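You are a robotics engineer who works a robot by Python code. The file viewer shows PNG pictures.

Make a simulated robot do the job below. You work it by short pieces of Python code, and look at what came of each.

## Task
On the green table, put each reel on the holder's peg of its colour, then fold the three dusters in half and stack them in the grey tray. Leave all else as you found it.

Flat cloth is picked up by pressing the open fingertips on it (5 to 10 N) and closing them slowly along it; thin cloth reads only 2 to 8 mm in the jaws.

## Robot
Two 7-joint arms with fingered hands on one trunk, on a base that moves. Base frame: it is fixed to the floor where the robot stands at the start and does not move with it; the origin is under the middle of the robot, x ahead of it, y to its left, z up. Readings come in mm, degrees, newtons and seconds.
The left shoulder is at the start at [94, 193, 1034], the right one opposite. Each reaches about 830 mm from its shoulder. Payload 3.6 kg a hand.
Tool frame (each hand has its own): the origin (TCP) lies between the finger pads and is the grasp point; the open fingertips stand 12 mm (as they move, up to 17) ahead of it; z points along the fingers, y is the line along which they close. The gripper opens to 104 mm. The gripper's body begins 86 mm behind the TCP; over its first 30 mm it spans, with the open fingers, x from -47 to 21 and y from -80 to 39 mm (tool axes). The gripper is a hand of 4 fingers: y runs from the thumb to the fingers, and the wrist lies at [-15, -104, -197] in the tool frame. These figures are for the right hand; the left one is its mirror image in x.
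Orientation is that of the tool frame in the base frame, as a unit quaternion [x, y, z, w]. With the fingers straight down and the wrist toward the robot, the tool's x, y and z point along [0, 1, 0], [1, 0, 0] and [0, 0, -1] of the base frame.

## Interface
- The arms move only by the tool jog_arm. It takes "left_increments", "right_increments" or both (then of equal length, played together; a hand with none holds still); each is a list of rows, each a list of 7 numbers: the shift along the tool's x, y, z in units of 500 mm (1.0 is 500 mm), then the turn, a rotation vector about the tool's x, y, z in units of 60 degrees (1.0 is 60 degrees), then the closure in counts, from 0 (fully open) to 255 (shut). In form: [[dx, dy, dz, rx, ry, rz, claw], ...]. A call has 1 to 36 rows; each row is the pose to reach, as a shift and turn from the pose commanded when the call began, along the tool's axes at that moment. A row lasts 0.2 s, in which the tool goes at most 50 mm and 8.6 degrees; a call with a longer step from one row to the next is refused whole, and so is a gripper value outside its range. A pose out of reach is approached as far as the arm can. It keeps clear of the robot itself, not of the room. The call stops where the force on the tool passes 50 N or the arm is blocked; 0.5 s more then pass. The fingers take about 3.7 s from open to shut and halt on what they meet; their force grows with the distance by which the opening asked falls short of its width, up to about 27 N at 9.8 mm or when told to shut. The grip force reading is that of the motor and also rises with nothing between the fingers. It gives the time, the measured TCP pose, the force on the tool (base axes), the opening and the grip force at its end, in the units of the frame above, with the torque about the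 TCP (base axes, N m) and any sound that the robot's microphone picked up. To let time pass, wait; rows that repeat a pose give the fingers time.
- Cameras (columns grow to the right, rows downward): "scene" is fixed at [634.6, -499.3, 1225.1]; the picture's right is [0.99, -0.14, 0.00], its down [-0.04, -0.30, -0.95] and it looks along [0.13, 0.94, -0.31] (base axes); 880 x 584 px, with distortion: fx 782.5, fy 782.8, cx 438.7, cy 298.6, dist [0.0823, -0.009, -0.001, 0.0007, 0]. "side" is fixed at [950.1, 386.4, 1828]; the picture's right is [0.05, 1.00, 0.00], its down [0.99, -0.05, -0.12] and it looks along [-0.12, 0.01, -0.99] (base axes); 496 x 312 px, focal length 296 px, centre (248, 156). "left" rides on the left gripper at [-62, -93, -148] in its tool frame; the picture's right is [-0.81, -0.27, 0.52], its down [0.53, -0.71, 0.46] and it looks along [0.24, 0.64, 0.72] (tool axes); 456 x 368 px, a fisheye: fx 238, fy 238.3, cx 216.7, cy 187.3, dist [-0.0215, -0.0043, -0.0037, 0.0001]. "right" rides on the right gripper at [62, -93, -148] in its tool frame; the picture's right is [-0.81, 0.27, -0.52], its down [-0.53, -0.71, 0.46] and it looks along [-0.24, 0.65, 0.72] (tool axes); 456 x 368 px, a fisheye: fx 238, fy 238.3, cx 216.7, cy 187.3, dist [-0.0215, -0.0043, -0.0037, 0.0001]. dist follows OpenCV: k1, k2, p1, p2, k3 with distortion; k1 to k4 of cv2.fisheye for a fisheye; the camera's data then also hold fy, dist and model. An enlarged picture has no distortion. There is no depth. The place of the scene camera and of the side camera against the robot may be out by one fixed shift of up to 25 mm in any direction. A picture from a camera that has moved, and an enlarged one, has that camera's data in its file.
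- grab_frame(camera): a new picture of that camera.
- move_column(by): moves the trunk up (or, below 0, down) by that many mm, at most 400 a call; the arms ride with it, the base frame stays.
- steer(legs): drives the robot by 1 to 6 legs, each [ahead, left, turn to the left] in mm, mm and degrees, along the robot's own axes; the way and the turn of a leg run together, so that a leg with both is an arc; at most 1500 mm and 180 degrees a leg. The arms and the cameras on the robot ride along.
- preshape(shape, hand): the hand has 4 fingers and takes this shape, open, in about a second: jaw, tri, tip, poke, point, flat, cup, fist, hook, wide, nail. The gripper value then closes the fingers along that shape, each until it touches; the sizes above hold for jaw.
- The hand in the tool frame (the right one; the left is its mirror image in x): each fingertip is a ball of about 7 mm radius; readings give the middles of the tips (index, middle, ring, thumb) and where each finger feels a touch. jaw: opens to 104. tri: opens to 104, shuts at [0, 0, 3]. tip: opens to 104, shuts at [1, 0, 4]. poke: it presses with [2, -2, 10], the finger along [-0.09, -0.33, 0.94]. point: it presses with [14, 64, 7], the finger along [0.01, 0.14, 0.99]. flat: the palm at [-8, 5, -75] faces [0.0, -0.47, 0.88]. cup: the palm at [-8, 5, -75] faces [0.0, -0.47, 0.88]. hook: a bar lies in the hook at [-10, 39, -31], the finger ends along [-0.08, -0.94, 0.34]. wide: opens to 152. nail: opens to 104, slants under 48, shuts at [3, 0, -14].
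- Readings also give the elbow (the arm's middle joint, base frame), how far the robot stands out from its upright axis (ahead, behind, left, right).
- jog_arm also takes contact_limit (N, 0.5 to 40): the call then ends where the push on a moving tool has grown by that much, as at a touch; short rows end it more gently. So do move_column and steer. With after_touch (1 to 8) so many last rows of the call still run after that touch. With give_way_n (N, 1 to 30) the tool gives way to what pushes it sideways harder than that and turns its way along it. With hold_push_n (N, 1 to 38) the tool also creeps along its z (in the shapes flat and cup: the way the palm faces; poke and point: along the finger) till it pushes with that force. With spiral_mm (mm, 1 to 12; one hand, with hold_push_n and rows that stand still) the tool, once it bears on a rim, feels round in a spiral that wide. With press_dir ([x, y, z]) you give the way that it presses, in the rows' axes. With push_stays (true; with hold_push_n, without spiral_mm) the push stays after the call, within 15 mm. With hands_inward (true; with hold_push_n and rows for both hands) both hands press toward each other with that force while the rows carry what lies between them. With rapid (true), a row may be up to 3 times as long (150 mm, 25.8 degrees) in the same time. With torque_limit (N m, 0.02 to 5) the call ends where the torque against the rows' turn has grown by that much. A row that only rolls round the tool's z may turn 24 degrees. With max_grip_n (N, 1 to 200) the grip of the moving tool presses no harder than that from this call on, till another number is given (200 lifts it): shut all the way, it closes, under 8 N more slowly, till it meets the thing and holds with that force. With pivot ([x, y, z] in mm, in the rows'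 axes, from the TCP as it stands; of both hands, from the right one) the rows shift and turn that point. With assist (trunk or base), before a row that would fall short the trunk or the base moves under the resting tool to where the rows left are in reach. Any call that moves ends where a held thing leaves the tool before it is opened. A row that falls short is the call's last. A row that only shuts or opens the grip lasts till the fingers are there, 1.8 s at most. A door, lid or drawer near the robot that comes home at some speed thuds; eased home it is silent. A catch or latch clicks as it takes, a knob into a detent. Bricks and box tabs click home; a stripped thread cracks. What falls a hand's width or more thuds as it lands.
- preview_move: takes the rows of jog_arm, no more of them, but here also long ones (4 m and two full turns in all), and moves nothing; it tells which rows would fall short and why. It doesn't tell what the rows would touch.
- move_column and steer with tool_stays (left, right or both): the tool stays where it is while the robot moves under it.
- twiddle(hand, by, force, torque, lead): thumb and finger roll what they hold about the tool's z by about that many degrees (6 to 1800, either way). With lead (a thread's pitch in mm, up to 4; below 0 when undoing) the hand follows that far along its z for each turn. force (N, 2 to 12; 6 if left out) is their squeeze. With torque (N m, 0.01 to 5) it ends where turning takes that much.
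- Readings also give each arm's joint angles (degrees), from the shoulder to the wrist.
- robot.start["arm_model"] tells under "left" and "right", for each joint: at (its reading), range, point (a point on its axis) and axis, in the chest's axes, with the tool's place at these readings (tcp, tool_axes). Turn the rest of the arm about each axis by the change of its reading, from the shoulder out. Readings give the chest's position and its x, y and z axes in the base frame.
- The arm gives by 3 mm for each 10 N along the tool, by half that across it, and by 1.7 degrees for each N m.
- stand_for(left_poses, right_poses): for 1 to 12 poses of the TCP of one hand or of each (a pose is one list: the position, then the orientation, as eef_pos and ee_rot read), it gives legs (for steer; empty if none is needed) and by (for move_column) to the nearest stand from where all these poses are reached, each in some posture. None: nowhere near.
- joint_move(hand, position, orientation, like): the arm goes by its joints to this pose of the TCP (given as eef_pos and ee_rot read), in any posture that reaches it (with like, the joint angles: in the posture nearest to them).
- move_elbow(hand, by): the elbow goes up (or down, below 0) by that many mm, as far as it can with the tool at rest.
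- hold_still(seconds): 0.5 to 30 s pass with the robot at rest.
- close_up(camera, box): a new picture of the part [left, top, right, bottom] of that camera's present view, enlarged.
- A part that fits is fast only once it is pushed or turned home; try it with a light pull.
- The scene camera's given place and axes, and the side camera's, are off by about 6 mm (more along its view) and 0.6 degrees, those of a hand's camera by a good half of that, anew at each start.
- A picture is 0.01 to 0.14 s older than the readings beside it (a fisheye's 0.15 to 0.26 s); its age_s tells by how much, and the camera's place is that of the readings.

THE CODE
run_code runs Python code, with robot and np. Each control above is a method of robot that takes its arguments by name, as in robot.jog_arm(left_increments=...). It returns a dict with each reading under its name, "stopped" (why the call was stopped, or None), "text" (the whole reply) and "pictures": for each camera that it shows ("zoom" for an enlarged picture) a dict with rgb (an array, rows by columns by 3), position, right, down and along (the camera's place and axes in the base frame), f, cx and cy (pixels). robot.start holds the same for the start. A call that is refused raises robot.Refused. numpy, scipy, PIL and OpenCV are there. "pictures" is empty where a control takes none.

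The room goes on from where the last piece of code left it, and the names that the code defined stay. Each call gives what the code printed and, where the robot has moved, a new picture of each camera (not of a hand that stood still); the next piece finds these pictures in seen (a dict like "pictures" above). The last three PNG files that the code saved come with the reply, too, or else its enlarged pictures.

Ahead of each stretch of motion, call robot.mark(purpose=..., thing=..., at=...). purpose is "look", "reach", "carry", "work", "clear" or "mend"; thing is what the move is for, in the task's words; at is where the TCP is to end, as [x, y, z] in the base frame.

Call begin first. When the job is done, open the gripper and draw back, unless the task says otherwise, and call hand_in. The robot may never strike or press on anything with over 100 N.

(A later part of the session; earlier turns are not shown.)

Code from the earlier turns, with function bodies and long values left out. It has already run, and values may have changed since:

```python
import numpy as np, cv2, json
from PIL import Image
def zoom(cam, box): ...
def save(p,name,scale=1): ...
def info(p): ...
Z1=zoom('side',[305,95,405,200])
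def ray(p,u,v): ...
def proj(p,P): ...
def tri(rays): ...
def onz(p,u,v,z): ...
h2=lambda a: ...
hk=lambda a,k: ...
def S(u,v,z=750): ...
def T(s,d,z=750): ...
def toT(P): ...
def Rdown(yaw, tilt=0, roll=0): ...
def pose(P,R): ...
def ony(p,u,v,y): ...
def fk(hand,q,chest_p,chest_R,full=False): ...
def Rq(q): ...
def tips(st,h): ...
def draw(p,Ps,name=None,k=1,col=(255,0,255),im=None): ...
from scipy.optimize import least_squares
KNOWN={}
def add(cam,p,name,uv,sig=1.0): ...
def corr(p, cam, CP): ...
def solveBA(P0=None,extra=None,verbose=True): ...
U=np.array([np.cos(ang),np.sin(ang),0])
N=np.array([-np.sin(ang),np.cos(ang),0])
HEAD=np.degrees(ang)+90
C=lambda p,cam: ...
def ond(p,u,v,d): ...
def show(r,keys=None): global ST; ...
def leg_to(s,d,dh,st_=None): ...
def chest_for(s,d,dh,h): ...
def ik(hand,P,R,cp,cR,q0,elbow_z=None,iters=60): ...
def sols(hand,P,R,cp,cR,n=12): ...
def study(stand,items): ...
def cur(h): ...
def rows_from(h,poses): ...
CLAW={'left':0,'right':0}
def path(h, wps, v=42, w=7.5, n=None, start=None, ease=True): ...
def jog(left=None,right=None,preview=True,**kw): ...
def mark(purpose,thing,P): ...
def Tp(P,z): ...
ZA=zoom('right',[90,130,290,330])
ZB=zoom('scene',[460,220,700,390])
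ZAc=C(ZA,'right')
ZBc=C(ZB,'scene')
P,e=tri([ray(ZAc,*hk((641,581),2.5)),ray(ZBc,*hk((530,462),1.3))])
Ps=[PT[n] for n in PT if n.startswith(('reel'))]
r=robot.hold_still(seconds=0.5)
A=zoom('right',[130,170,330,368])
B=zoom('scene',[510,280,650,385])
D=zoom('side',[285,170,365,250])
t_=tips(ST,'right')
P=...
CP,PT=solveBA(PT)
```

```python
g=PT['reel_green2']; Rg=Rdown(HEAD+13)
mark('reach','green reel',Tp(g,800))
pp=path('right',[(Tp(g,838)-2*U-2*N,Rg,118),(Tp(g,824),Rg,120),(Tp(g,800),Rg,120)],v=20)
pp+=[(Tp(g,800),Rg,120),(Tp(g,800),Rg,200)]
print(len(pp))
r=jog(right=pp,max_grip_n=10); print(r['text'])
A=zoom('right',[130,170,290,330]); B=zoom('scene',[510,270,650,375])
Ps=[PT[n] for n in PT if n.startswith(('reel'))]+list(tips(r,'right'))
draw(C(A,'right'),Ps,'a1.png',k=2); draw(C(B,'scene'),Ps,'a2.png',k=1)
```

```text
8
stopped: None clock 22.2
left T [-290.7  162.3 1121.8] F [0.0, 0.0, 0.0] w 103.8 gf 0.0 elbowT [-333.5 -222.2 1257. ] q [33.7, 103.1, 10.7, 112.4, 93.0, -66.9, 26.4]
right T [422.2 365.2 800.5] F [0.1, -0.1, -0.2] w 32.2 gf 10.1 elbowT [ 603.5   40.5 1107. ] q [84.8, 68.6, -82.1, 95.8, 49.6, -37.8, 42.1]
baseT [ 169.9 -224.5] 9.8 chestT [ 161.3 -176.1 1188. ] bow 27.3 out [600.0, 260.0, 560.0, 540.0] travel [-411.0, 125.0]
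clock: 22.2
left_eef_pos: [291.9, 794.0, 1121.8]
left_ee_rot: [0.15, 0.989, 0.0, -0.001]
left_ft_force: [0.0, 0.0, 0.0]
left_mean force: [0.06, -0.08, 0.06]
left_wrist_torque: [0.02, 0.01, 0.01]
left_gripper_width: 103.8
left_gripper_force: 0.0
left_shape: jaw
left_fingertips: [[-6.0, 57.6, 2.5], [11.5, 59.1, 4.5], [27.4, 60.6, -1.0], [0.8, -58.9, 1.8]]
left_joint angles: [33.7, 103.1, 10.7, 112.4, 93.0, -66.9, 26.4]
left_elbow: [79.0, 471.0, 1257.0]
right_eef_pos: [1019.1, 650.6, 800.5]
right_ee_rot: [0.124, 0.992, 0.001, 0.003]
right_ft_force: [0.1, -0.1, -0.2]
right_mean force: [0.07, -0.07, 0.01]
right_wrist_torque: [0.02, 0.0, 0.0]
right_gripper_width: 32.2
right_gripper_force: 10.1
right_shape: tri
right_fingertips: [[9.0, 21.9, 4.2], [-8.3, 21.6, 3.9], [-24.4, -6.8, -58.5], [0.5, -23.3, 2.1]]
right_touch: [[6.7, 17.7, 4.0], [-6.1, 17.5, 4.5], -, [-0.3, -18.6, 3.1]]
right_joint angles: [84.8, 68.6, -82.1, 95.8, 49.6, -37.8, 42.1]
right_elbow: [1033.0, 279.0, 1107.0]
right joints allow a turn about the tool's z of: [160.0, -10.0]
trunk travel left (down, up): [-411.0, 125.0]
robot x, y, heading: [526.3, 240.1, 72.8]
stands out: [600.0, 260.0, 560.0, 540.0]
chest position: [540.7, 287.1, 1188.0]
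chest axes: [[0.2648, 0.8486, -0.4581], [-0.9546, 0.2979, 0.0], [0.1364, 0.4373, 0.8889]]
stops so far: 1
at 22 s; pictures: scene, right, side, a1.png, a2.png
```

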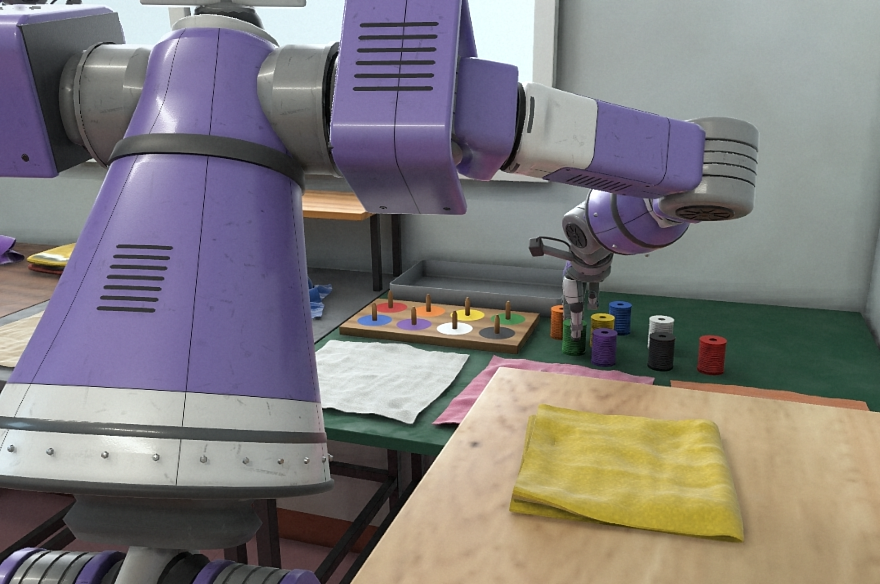

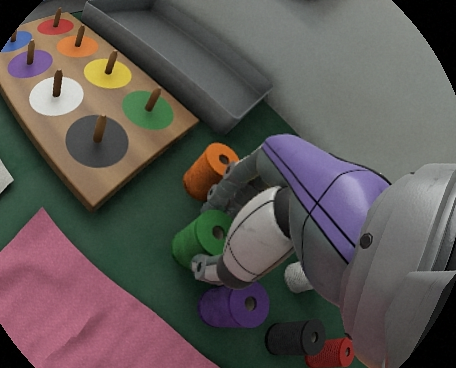

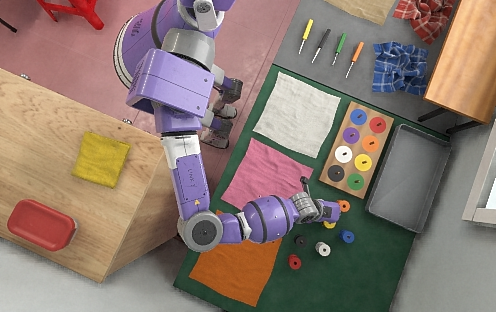

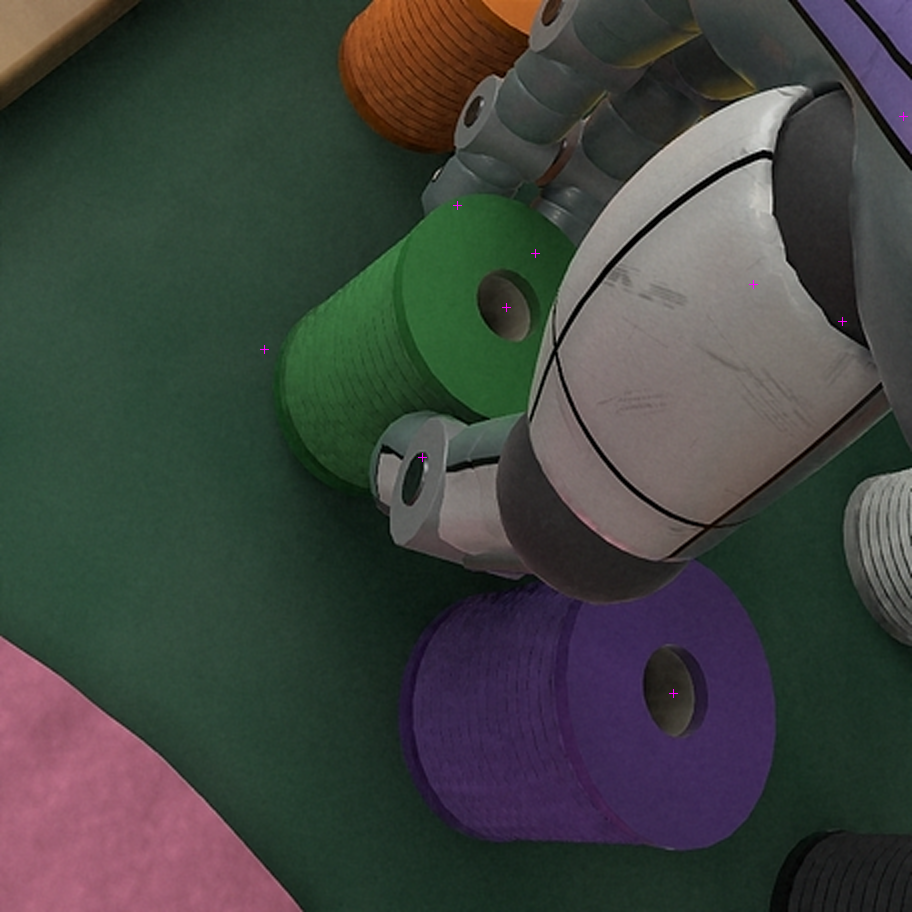

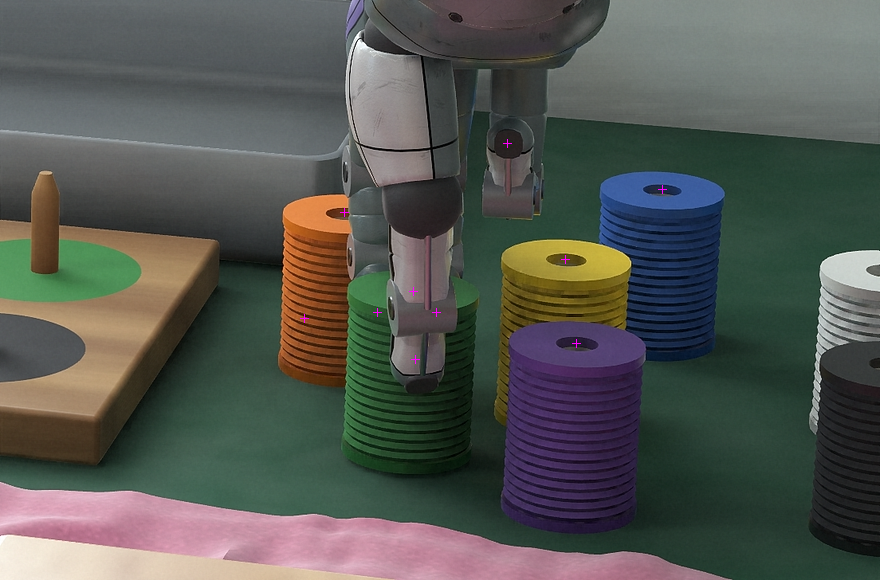

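```python
def inhand(r,h='right'):
    t=np.array(r[h+'_fingertips'])[[0,1,3],:2]
    A_=2*(t[1:]-t[0]); b=(t[1:]**2).sum(1)-(t[0]**2).sum(); c=np.linalg.solve(A_,b)
    return c,np.linalg.norm(t[0]-c)
print(inhand(ST))
def tool_pt(pic,cam,uv,zt,h='right'):
    P,R=cur(h); o,d=ray(C(pic,cam),*uv); o=R.T@(o-P); d=R.T@d
    return o+d*(zt-o[2])/d[2]
print('hole in tool',tool_pt(A,'right',hk((504,305),2),800.5-811))
peg=PT['tip_green']; Rp=Rdown(HEAD+20)
mark('carry','green reel',Tp(peg,817))
P0,R0_=cur('right'); dirv=(Tp(peg,0)-Tp(P0,0)); dirv/=np.linalg.norm(dirv)
pp=path('right',[(Tp(P0,852),R0_,200),(Tp(P0,878)+25*dirv,R0_,200),(Tp(peg,874)-14*dirv,Rp,200),(Tp(peg,857),Rp,200)],v=34)
print(len(pp))
r=jog(right=pp); print(r['right_fingertips'],r.get('right_touch'),inhand(r))
def circ(c,rad,R=np.eye(3),n=16): return [c+R@np.array([rad*np.cos(a),rad*np.sin(a),0]) for a in np.linspace(0,2*np.pi,n,endpoint=False)]
def boxaround(cam,P,half):
    p=robot.grab_frame(camera=cam)['pictures'][cam]; u,v=proj(C(p,cam),P); H,W=p['rgb'].shape[:2]
    hx,hy=half
    return [int(max(0,u-hx)),int(max(0,v-hy)),int(min(W,u+hx)),int(min(H,v+hy))]
def look_peg(c):
    global A,B
    P,R=cur('right'); peg=PT['tip_'+c]
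    A=zoom('right',[135,185,265,315]); B=zoom('scene',boxaround('scene',peg+[0,0,10],(66,44)))
    Ps=[peg,PT['disc_'+c],P+R@[0,0,-10.5]]+circ(P+R@[0,0,39.5],19,R)+circ(P+R@[0,0,-10.5],19,R)
    draw(C(A,'right'),Ps,'a1.png',k=2); draw(C(B,'scene'),Ps,'a2.png',k=1)
look_peg('green')
```

```text
(array([0.7, 0.1]), np.float64(23.357786110494203))
hole in tool [  0.7  -0.4 -10.5]
9
stopped: None clock 24.4
left T [-290.8  162.4 1121.8] F [-0.1, -0.1, 0.1] w 103.8 gf 0.2 elbowT [-333.5 -222.2 1257. ] q [33.8, 103.1, 10.7, 112.3, 93.0, -66.9, 26.4]
right T [290.6 446.  856.9] F [-0.1, -0.4, -0.4] w 31.9 gf 10.1 elbowT [ 516.   126.1 1099. ] q [96.3, 46.9, -80.0, 80.8, 58.8, -48.9, 31.1]
baseT [ 169.9 -224.5] 9.8 chestT [ 161.3 -175.9 1187.4] bow 27.3 out [700.0, 260.0, 560.0, 470.0] travel [-411.0, 125.0]
[[9.0, 21.9, 4.2], [-8.6, 21.6, 3.6], [-25.2, -4.7, -64.5], [0.1, -24.4, 4.0]] [[5.9, 17.4, 3.7], [-5.8, 17.5, 3.5], None, [-0.3, -19.9, 3.2]] (array([ 0.6, -0.5]), np.float64(23.918114923531547))
at 24 s; pictures: scene, right, side, a1.png, a2.png
```

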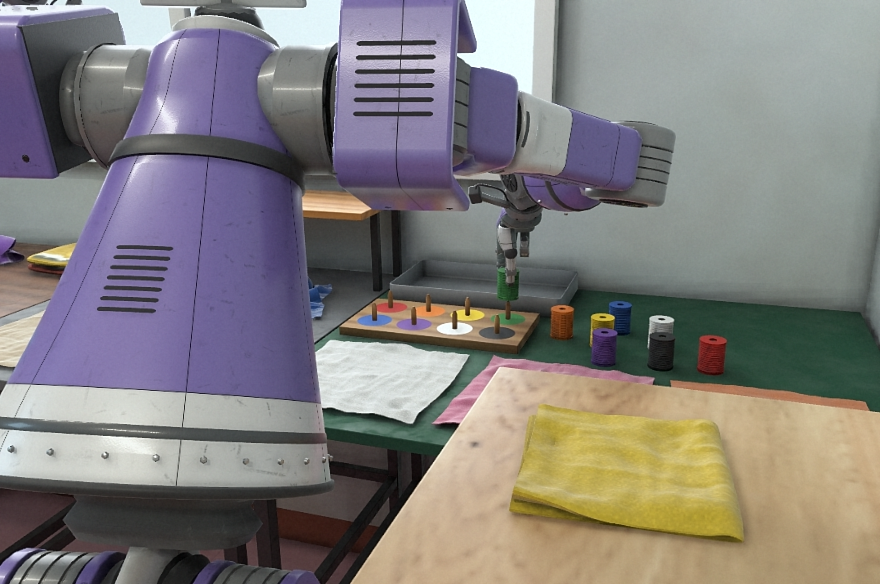

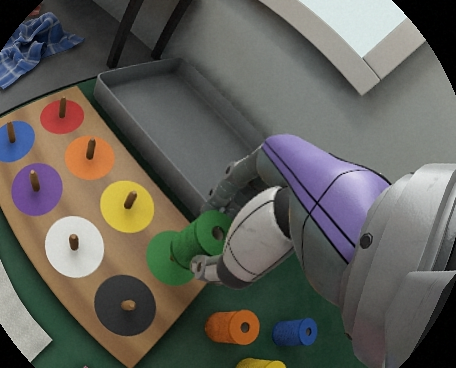

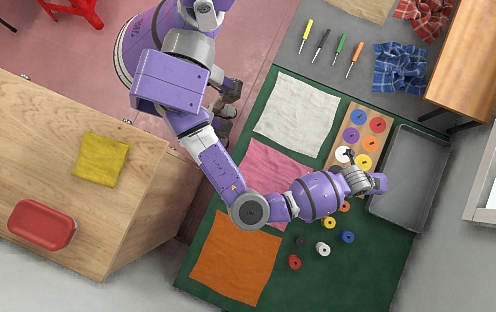

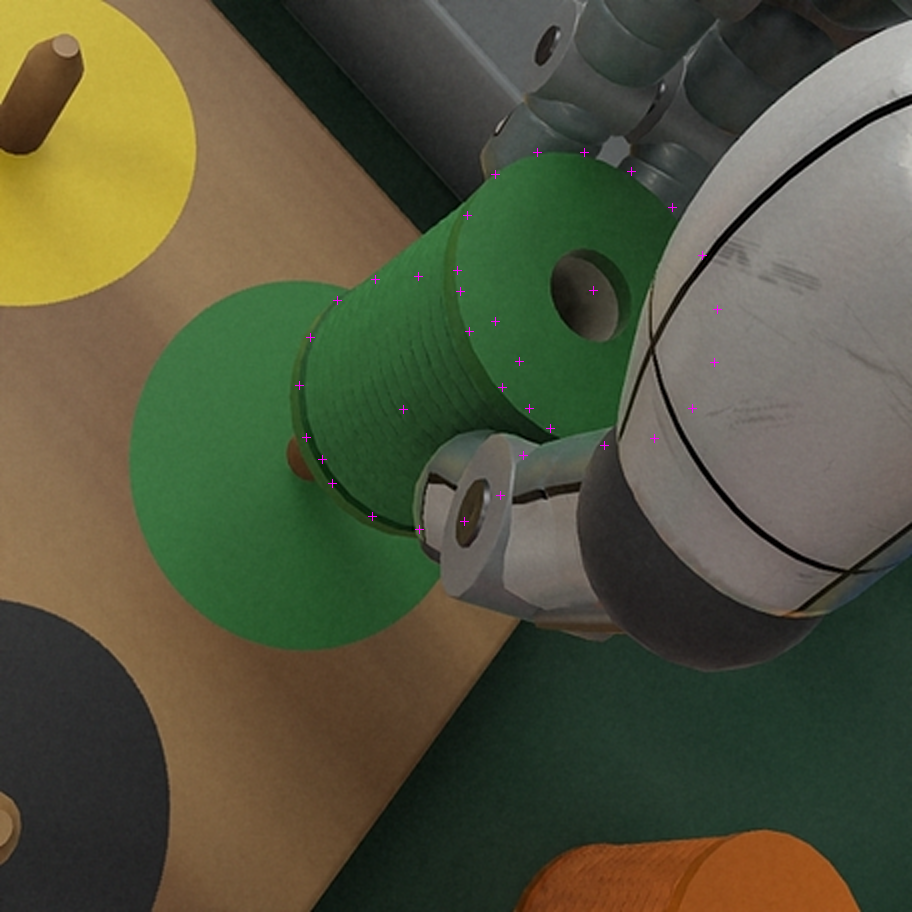

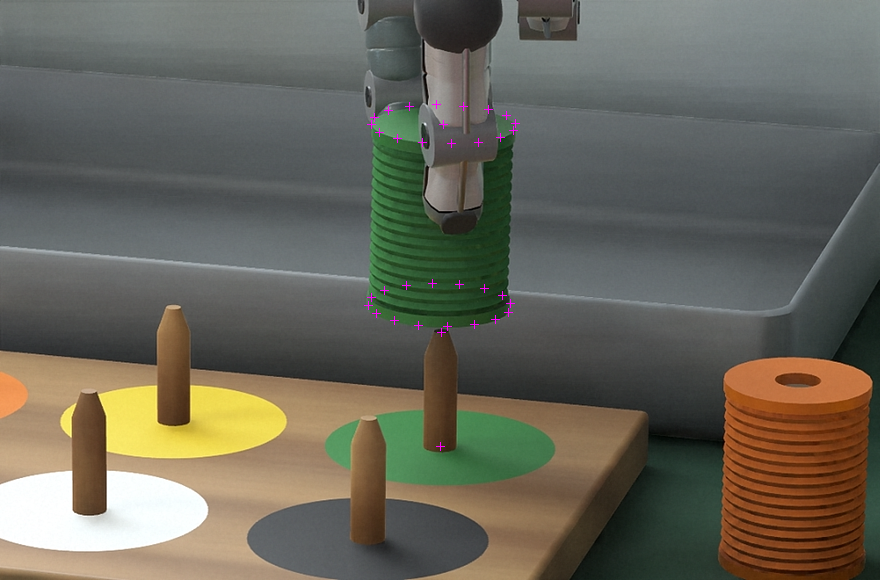

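```python
from scipy.ndimage import map_coordinates, gaussian_filter
def projN(p,Ps): return np.array([proj(p,P) for P in Ps])
def fit_circle(pic,cam,c0,rad,span=3.0,n=72,fixr=False,angs=None):
    p=C(pic,cam); im=gaussian_filter(np.asarray(pic['rgb'],float),(.7,.7,0)); H,W=im.shape[:2]
    E=[]; rr=np.linspace(rad-span,rad+span,49)
    for a in (np.linspace(0,2*np.pi,n,endpoint=False) if angs is None else angs):
        e=np.array([np.cos(a),np.sin(a),0]); uv=projN(p,[c0+x*e for x in (rr[0],rr[-1])]); uv=np.linspace(uv[0],uv[1],len(rr))
        if uv.min()<1 or uv[:,0].max()>W-2 or uv[:,1].max()>H-2: continue
        pr=np.array([map_coordinates(im[...,k],[uv[:,1],uv[:,0]],order=1) for k in range(3)]).T
        g=np.linalg.norm(np.gradient(pr,axis=0),axis=1); i=g.argmax()
        if i<2 or i>len(rr)-3 or np.linalg.norm(pr[-1]-pr[0])<14: continue
        m=(g>.6*g[i])&(abs(np.arange(len(rr))-i)<9); E.append((c0+(g[m]*rr[m]).sum()/g[m].sum()*e)[:2])
    E=np.array(E)
    if len(E)<12: return None
    f=lambda x:np.linalg.norm(E-x[:2],axis=1)-(rad if fixr else x[2])
    s=least_squares(f,[c0[0],c0[1],rad],loss='cauchy',f_scale=.25)
    return np.array([s.x[0],s.x[1],c0[2]]),round(s.x[2],2),int((abs(s.fun)<.4).sum())
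A2=zoom('right',[20,160,215,345])
for c in ['green','yellow','white','black']:
    f=fit_circle(A2,'right',PT['disc_'+c],30.5,4); print(c,toT(f[0])-toT(PT['disc_'+c]),f[1:])
    f=fit_circle(Z1,'side',PT['disc_'+c],30.5,4); print('  side',toT(f[0])-toT(PT['disc_'+c]),f[1:])
save(A2,'a1.png',1.5)
```

```text
green [-2.2 -1.   0. ] (np.float64(30.7), 49)
  side [-0.2 -0.1  0. ] (np.float64(30.8), 71)
yellow [-1.9 -0.3  0. ] (np.float64(30.79), 72)
  side [-0.5  0.3  0. ] (np.float64(30.98), 71)
white [-1.8  0.2  0. ] (np.float64(30.76), 72)
  side [-0.4  0.1  0. ] (np.float64(31.07), 72)
black [-2.3 -0.3  0. ] (np.float64(30.7), 72)
  side [-0.3 -0.2  0. ] (np.float64(30.79), 72)
at 24 s; pictures: a1.png
```

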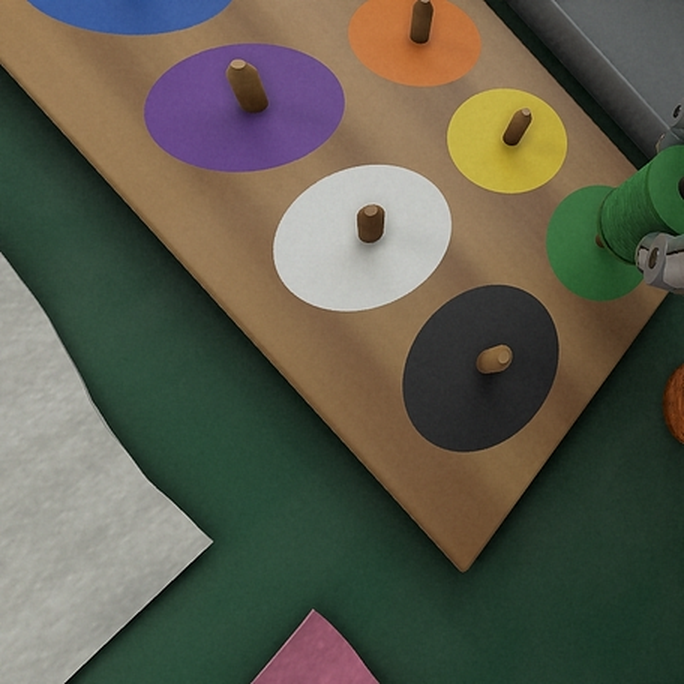

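```python
def insert(c,ds=0,dd=0,zend=815.0):
    P0,R0_=cur('right'); peg=PT['tip_'+c]+ds*U+dd*N
    Rv=Rdown(np.degrees(np.arctan2(R0_[1,1],R0_[0,1])))
    zs=np.linspace(P0[2],zend,int(np.ceil((P0[2]-zend)/5))+1)[1:]
    pp=[(Tp(peg,z),Rv,CLAW['right']) for z in zs]
    r=jog(right=pp,contact_limit=4); print(r['right_wrist_torque'],r.get('right_touch')); return r
r=insert('green',-.6,0); look_peg('green')
```

```text
stopped: None clock 26.7
left T [-290.8  162.2 1121.9] F [0.0, 0.0, 0.0] w 103.8 gf 0.1 elbowT [-333.5 -222.2 1257. ] q [33.7, 103.1, 10.7, 112.3, 93.0, -66.9, 26.4]
right T [290.6 447.6 815.9] F [-0.1, -0.3, 1.1] w 31.9 gf 10.0 elbowT [ 506.2  127.8 1084. ] q [93.5, 44.6, -82.3, 76.4, 56.4, -43.7, 31.8]
baseT [ 169.9 -224.5] 9.8 chestT [ 161.2 -176.1 1187.7] bow 27.3 out [700.0, 260.0, 560.0, 460.0] travel [-411.0, 125.0]
[0.02, 0.01, -0.01] [[6.0, 17.9, 3.4], [-5.9, 17.0, 4.6], None, [-0.5, -18.5, 3.3]]
at 27 s; pictures: scene, right, side, a1.png, a2.png
```

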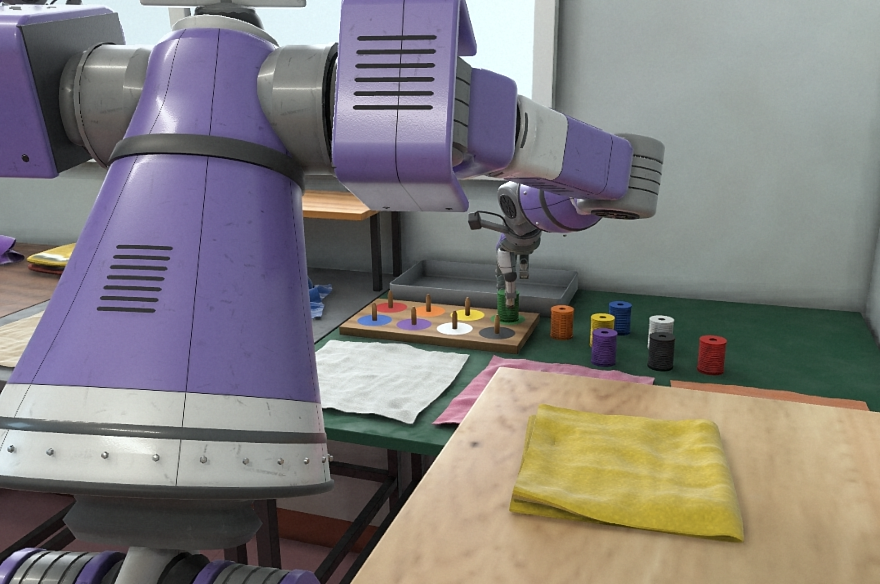

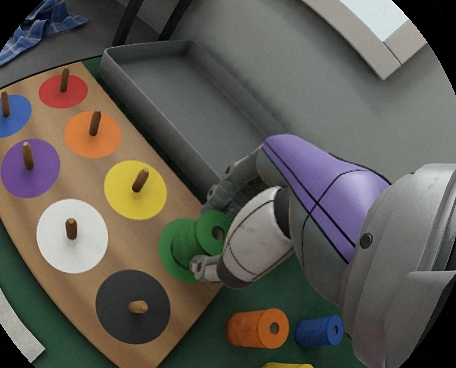

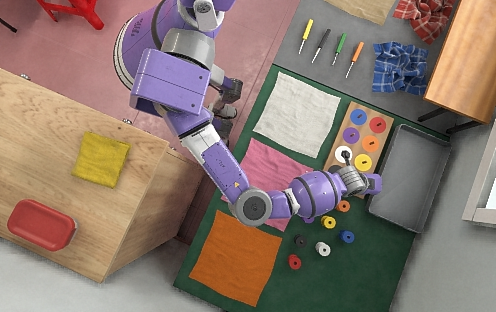

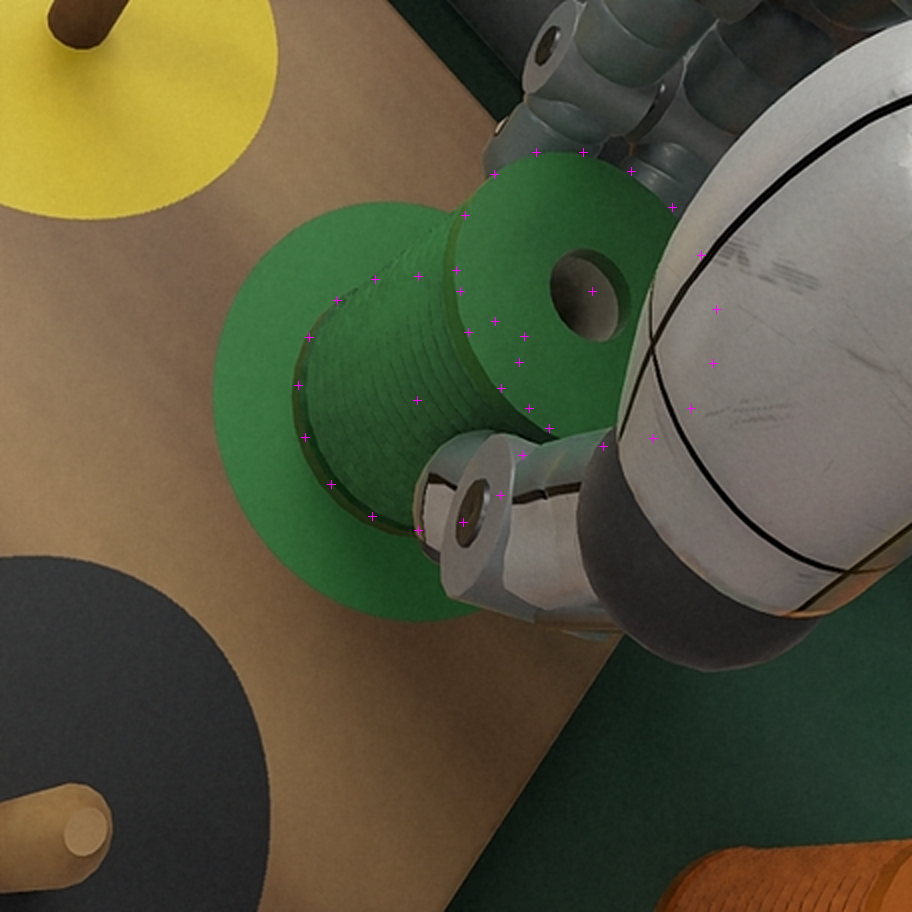

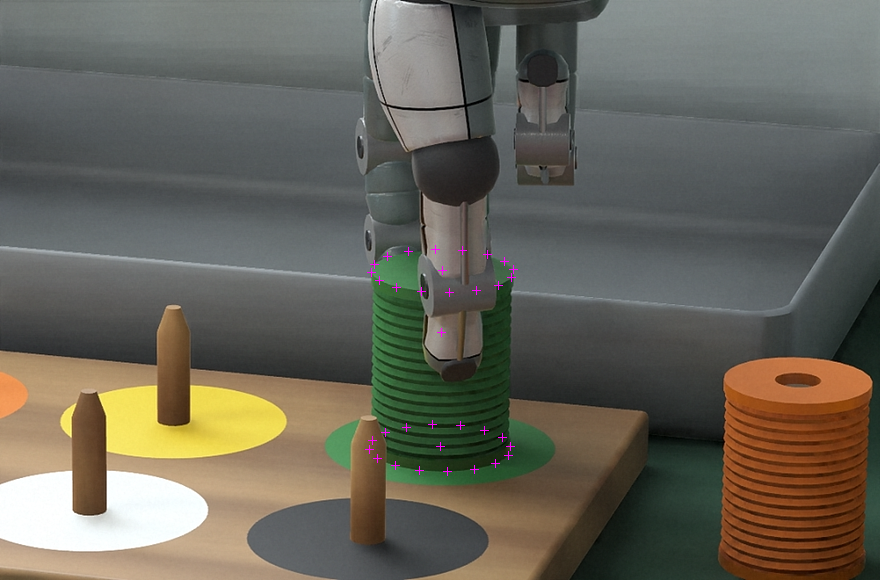

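```python
OPEN=120
def release_and_reach(prev,c,yaw):
    P0,R0_=cur('right'); g=PT['reel_'+c]; Rg=Rdown(HEAD+yaw)
    mark('clear',prev+' reel',Tp(P0,850))
    jog_q(right=[(P0,R0_,OPEN)])
    mark('reach',c+' reel',Tp(g,800))
    P0,R0_=cur('right'); dirv=Tp(g,0)-Tp(P0,0); L=np.linalg.norm(dirv); dirv/=L
    pp=path('right',[(Tp(P0,846),R0_,OPEN),(Tp(P0,866)+min(25,L/4)*dirv,R0_,OPEN),(Tp(g,860)-min(18,L/4)*dirv,Rg,OPEN),(Tp(g,836),Rg,OPEN)],v=40)
    return jog_q(right=pp)
import io,contextlib
def jog_q(**kw):
    with contextlib.redirect_stdout(io.StringIO()) as f:
        try: r=jog(**kw)
        except Exception as e:
            err=e; r=None
    if r is None: print(f.getvalue()); raise err
    for h in ('left','right'):
        if kw.get(h): print(h,'T',toT(r[h+'_eef_pos']),'F',r[h+'_ft_force'],'w',r[h+'_gripper_width'],'gf',r[h+'_gripper_force'],'elb',toT(r[h+'_elbow']).round(),'stop:',r['stopped'],[l for l in r['text'].split('\n') if 'sound' in l or 'heard' in l])
    return r
def check_reel(c,savepic=True):
    global A,B
    g=PT['reel_'+c]
    A=zoom('right',[140,180,260,300]); B=zoom('scene',boxaround('scene',g,(66,44)))
    fa=fit_circle(A,'right',g,5.7,2.5,n=48); fb=fit_circle(A,'right',g,19.2,3,n=72)
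    print('hole fit',None if fa is None else (toT(fa[0])-toT(g),fa[1:]),'rim fit',None if fb is None else (toT(fb[0])-toT(g),fb[1:]))
    Ps=[g]+circ(g,19.2)
    if savepic:
        a=draw(C(A,'right'),Ps,k=580/456); b=draw(C(B,'scene'),Ps,k=1)
        Image.fromarray(np.hstack([a[:580],b])).save('a1.png')
    return fa,fb
r=release_and_reach('green','orange',15); check_reel('orange')
```

```text
right T [290.6 447.6 815.3] F [-0.2, -0.2, 0.0] w 54.2 gf 0.1 elb [ 506.  128. 1084.] stop: None []
right T [389.6 430.4 835.9] F [-0.3, -0.2, -0.4] w 54.6 gf 0.1 elb [ 565.   87. 1105.] stop: None []
hole fit (array([ 0.8, -2. ,  0. ]), (np.float64(5.81), 47)) rim fit (array([ 0.8, -2. ,  0. ]), (np.float64(18.69), 56))
at 30 s; pictures: scene, right, side, a1.png
```

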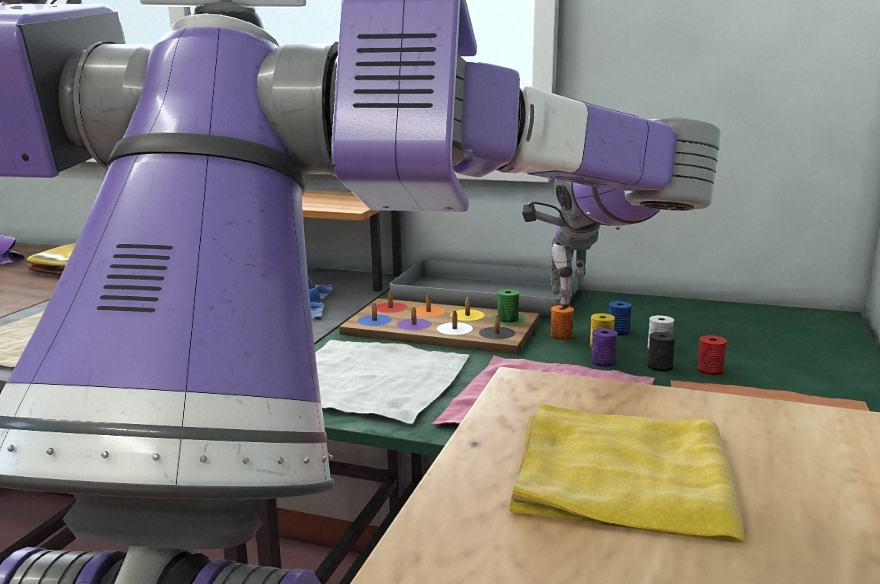

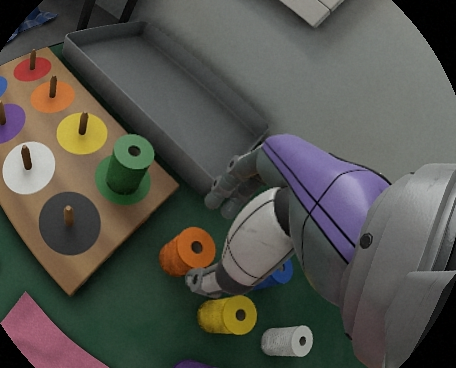

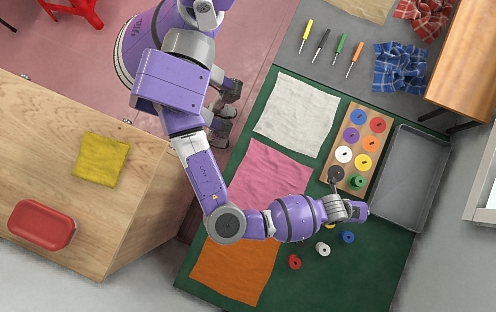

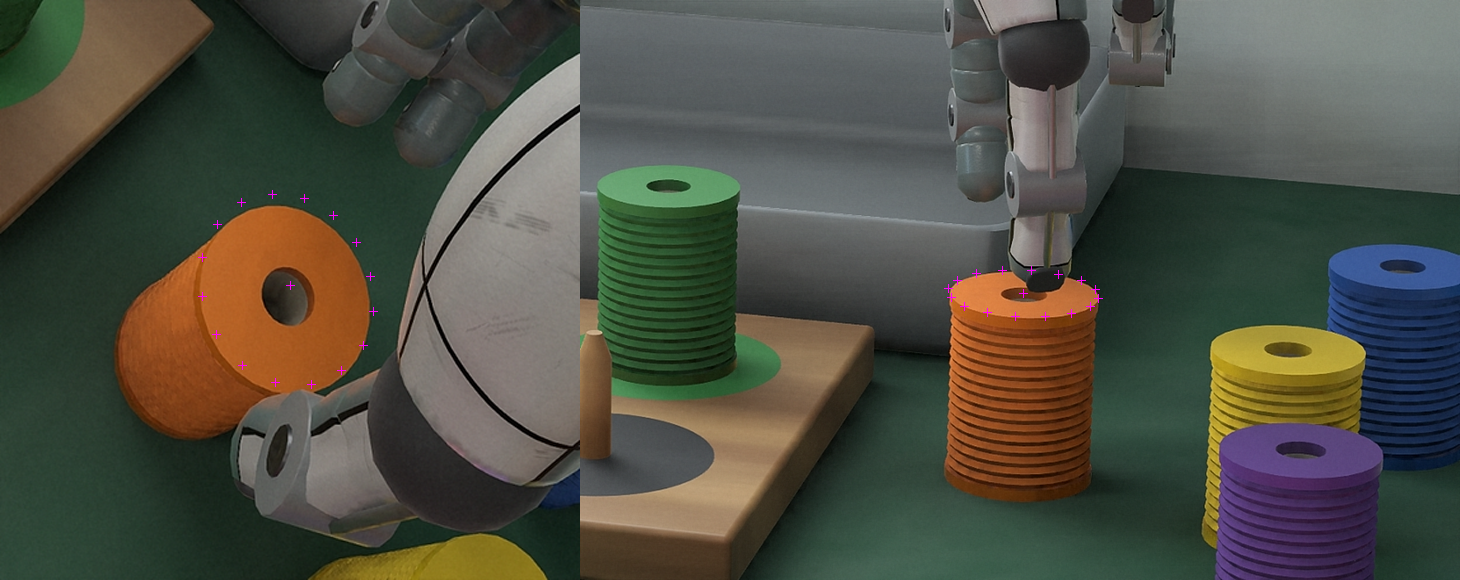

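```python
def grip(c,yaw,off=(0,0)):
    g=PT['reel_'+c]+off[0]*U+off[1]*N; Rg=Rdown(HEAD+yaw)
    pp=[(Tp(g,z),Rg,OPEN) for z in (826,814,805,800)]+[(Tp(g,800),Rg,200)]
    r=jog_q(right=pp,max_grip_n=10)
    ce,rad=inhand(r); print('in hand',ce,round(rad,1),r.get('right_touch'))
    ok=r['stopped'] is None and 29<r['right_gripper_width']<36 and np.linalg.norm(ce)<3 and r['right_gripper_force']>7
    return ok
def carry(c,yaw):
    peg=PT['tip_'+c]; Rp=Rdown(HEAD+yaw)
    mark('carry',c+' reel',Tp(peg,816))
    P0,R0_=cur('right'); dirv=(Tp(peg,0)-Tp(P0,0)); dirv/=np.linalg.norm(dirv)
    pp=path('right',[(Tp(P0,856),R0_,200),(Tp(P0,884)+30*dirv,R0_,200),(Tp(peg,882)-22*dirv,Rp,200),(Tp(peg,860),Rp,200)],v=40)
    pp+=[(Tp(peg,857),Rp,200)]
    r=jog_q(right=pp); print('in hand',inhand(r))
    return r
def look_peg(c):
    global A,B
    P,R=cur('right'); peg=PT['tip_'+c]
    A=zoom('right',[135,185,265,315]); B=zoom('scene',boxaround('scene',peg+[0,0,10],(66,44)))
    Ps=[peg,PT['disc_'+c],P+R@[0,0,-11]]+circ(P+R@[0,0,39],19,R)+circ(P+R@[0,0,-11],19,R)
    f=fit_circle(A,'right',PT['disc_'+c],30.8,4); h=fit_circle(A,'right',P+R@[0,0,-11],5.8,2.5,n=48)
    print('disc fit',None if f is None else (toT(f[0])-toT(PT['disc_'+c]),f[1:]),'hole-TCP',None if h is None else (toT(h[0])-toT(P),h[1:]))
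    a=draw(C(A,'right'),Ps,k=580/456); b=draw(C(B,'scene'),Ps,k=1)
    Image.fromarray(np.hstack([a[:580],b])).save('a2.png')
    return f,h
if grip('orange',15,(0,-.5)):
    carry('orange',26); look_peg('orange')
```

```text
right T [389.7 430.5 800. ] F [0.0, -0.1, 0.0] w 32.9 gf 9.8 elb [ 557.   90. 1090.] stop: None []
in hand [-1.6 -0. ] 23.6 [[6.7, 17.6, 3.7], [-7.6, 17.0, 2.5], None, [-1.1, -19.3, 1.7]]
right T [141.4 445.8 857.5] F [0.0, -0.3, -0.3] w 31.6 gf 9.6 elb [ 414.  167. 1090.] stop: None []
in hand (array([-0.2, -0.3]), np.float64(23.23404943507833))
disc fit (array([0. , 0.8, 0. ]), (np.float64(31.11), 49)) hole-TCP (array([ 0.4, -0.3, 11. ]), (np.float64(5.94), 40))
at 35 s; pictures: scene, right, side, a2.png
```

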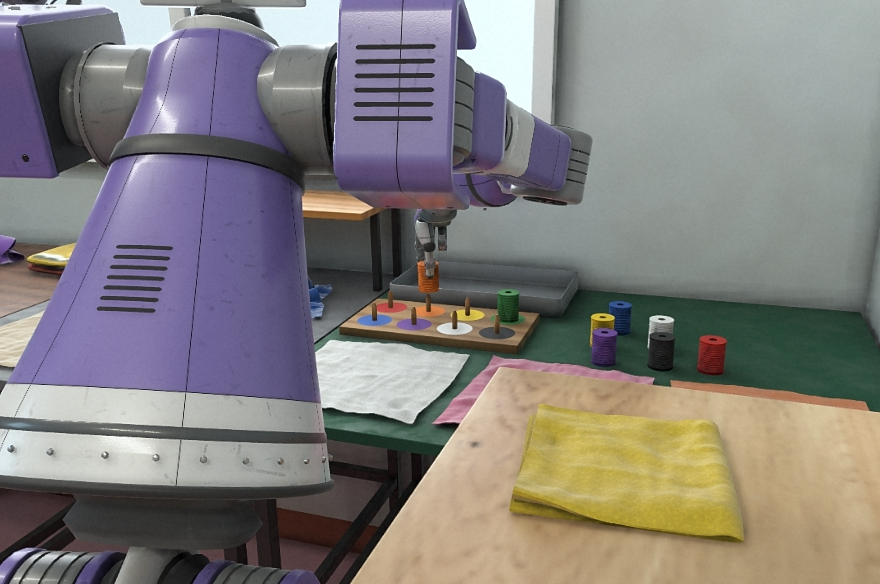

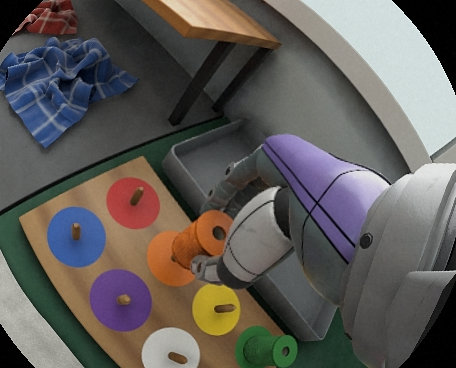

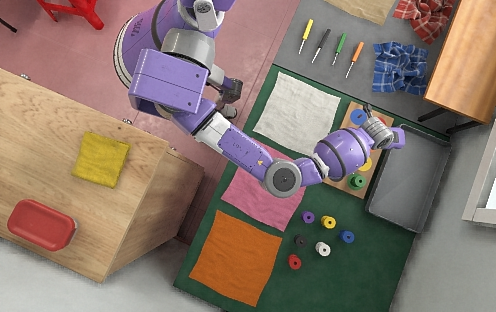

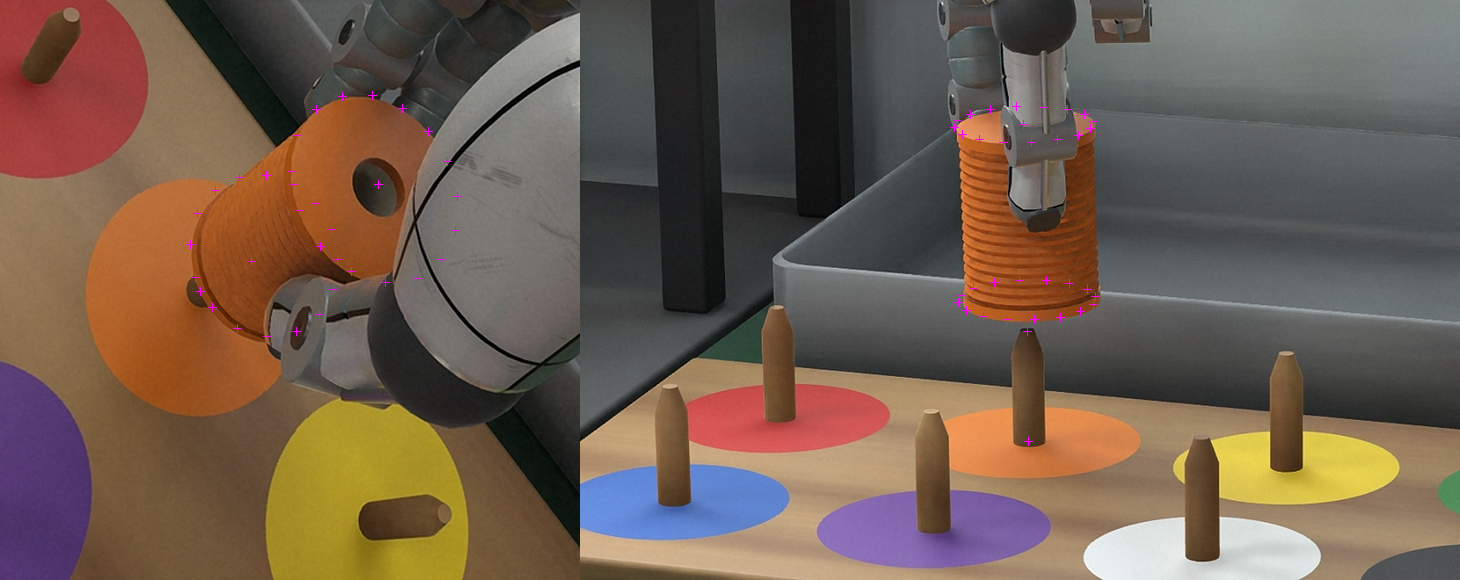

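```python
def insert(c,ds=0,dd=0,zend=814.8):
    P0,R0_=cur('right'); peg=PT['tip_'+c]+ds*U+dd*N
    Rv=Rdown(np.degrees(np.arctan2(R0_[1,1],R0_[0,1])))
    zs=np.linspace(P0[2],zend,int(np.ceil((P0[2]-zend)/5))+1)[1:]
    r=jog_q(right=[(Tp(peg,z),Rv,CLAW['right']) for z in zs],contact_limit=4)
    P,R=cur('right')
    a=zoom('right',[135,185,265,315]); h=fit_circle(a,'right',P+R@[0,0,-11],5.8,2.5,n=48)
    print('hole-TCP after',None if h is None else (toT(h[0])-toT(P),h[1:]))
    ok=r['right_eef_pos'][2]<818.5 and h is not None and np.linalg.norm((h[0]-P)[:2])<2 and h[2]>25
    if not ok: look_peg(c)
    return ok
if insert('orange',-.8,.8):
    release_and_reach('orange','red',-15); check_reel('red')
```

```text
right T [140.7 446.9 815.3] F [-0.1, -0.6, 2.1] w 31.6 gf 10.1 elb [ 404.  163. 1072.] stop: None []
hole-TCP after (array([ 0.7, -0.1, 11. ]), (np.float64(5.95), 40))
right T [140.9 446.8 814.3] F [0.1, -0.1, -0.1] w 53.9 gf 0.0 elb [ 404.  163. 1072.] stop: None []
right T [630.8 351.2 835.5] F [-0.4, -0.3, -0.3] w 54.2 gf 0.1 elb [ 641.  -19. 1146.] stop: None []
hole fit (array([-0.7, -0.8,  0. ]), (np.float64(5.15), 35)) rim fit (array([ 0. , -0.2,  0. ]), (np.float64(18.99), 49))
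at 44 s; pictures: scene, right, side, a1.png
```

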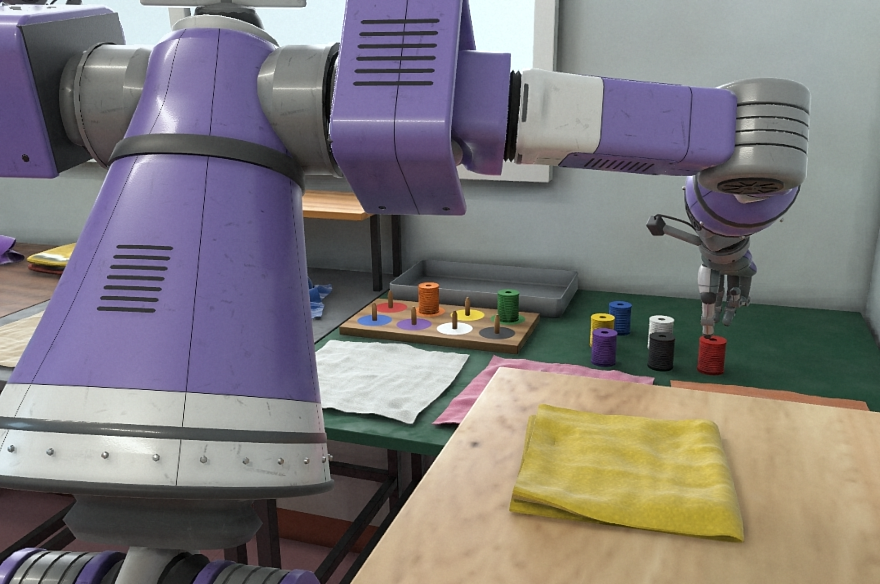

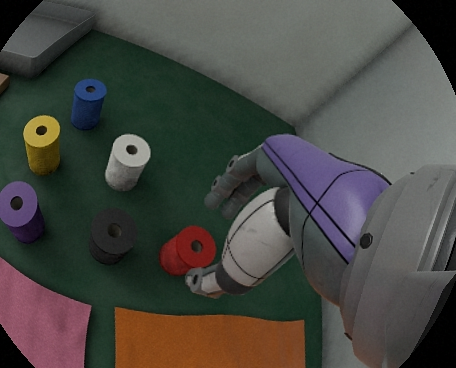

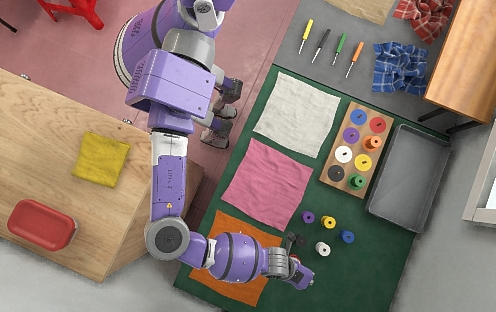

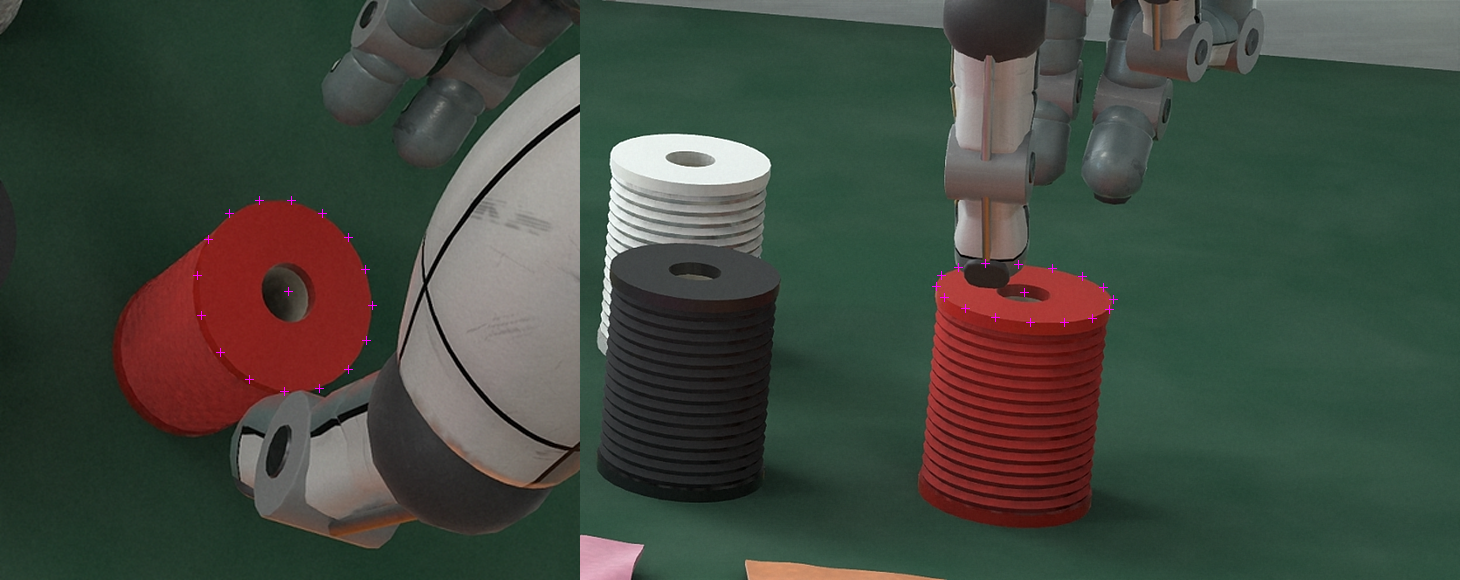

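```python
if grip('red',-15):
    carry('red',22); look_peg('red')
```

```text
right T [629.8 350.3 799.8] F [-0.2, -0.3, -0.2] w 31.6 gf 9.9 elb [ 635.   -8. 1136.] stop: None []
in hand [-0.2 -0.7] 24.6 [[7.9, 16.4, 4.4], [-6.7, 16.9, 3.8], None, [1.2, -18.4, 3.9]]
right T [ 66.  448.4 857.2] F [-0.1, -0.3, -0.6] w 30.4 gf 10.0 elb [ 341.  175. 1090.] stop: None []
in hand (array([ 0.9, -0.9]), np.float64(24.342450778912525))
disc fit (array([-1. ,  0.3,  0. ]), (np.float64(31.22), 51)) hole-TCP (array([ 0.5, -1.2, 11. ]), (np.float64(5.92), 38))
at 50 s; pictures: scene, right, side, a2.png
```

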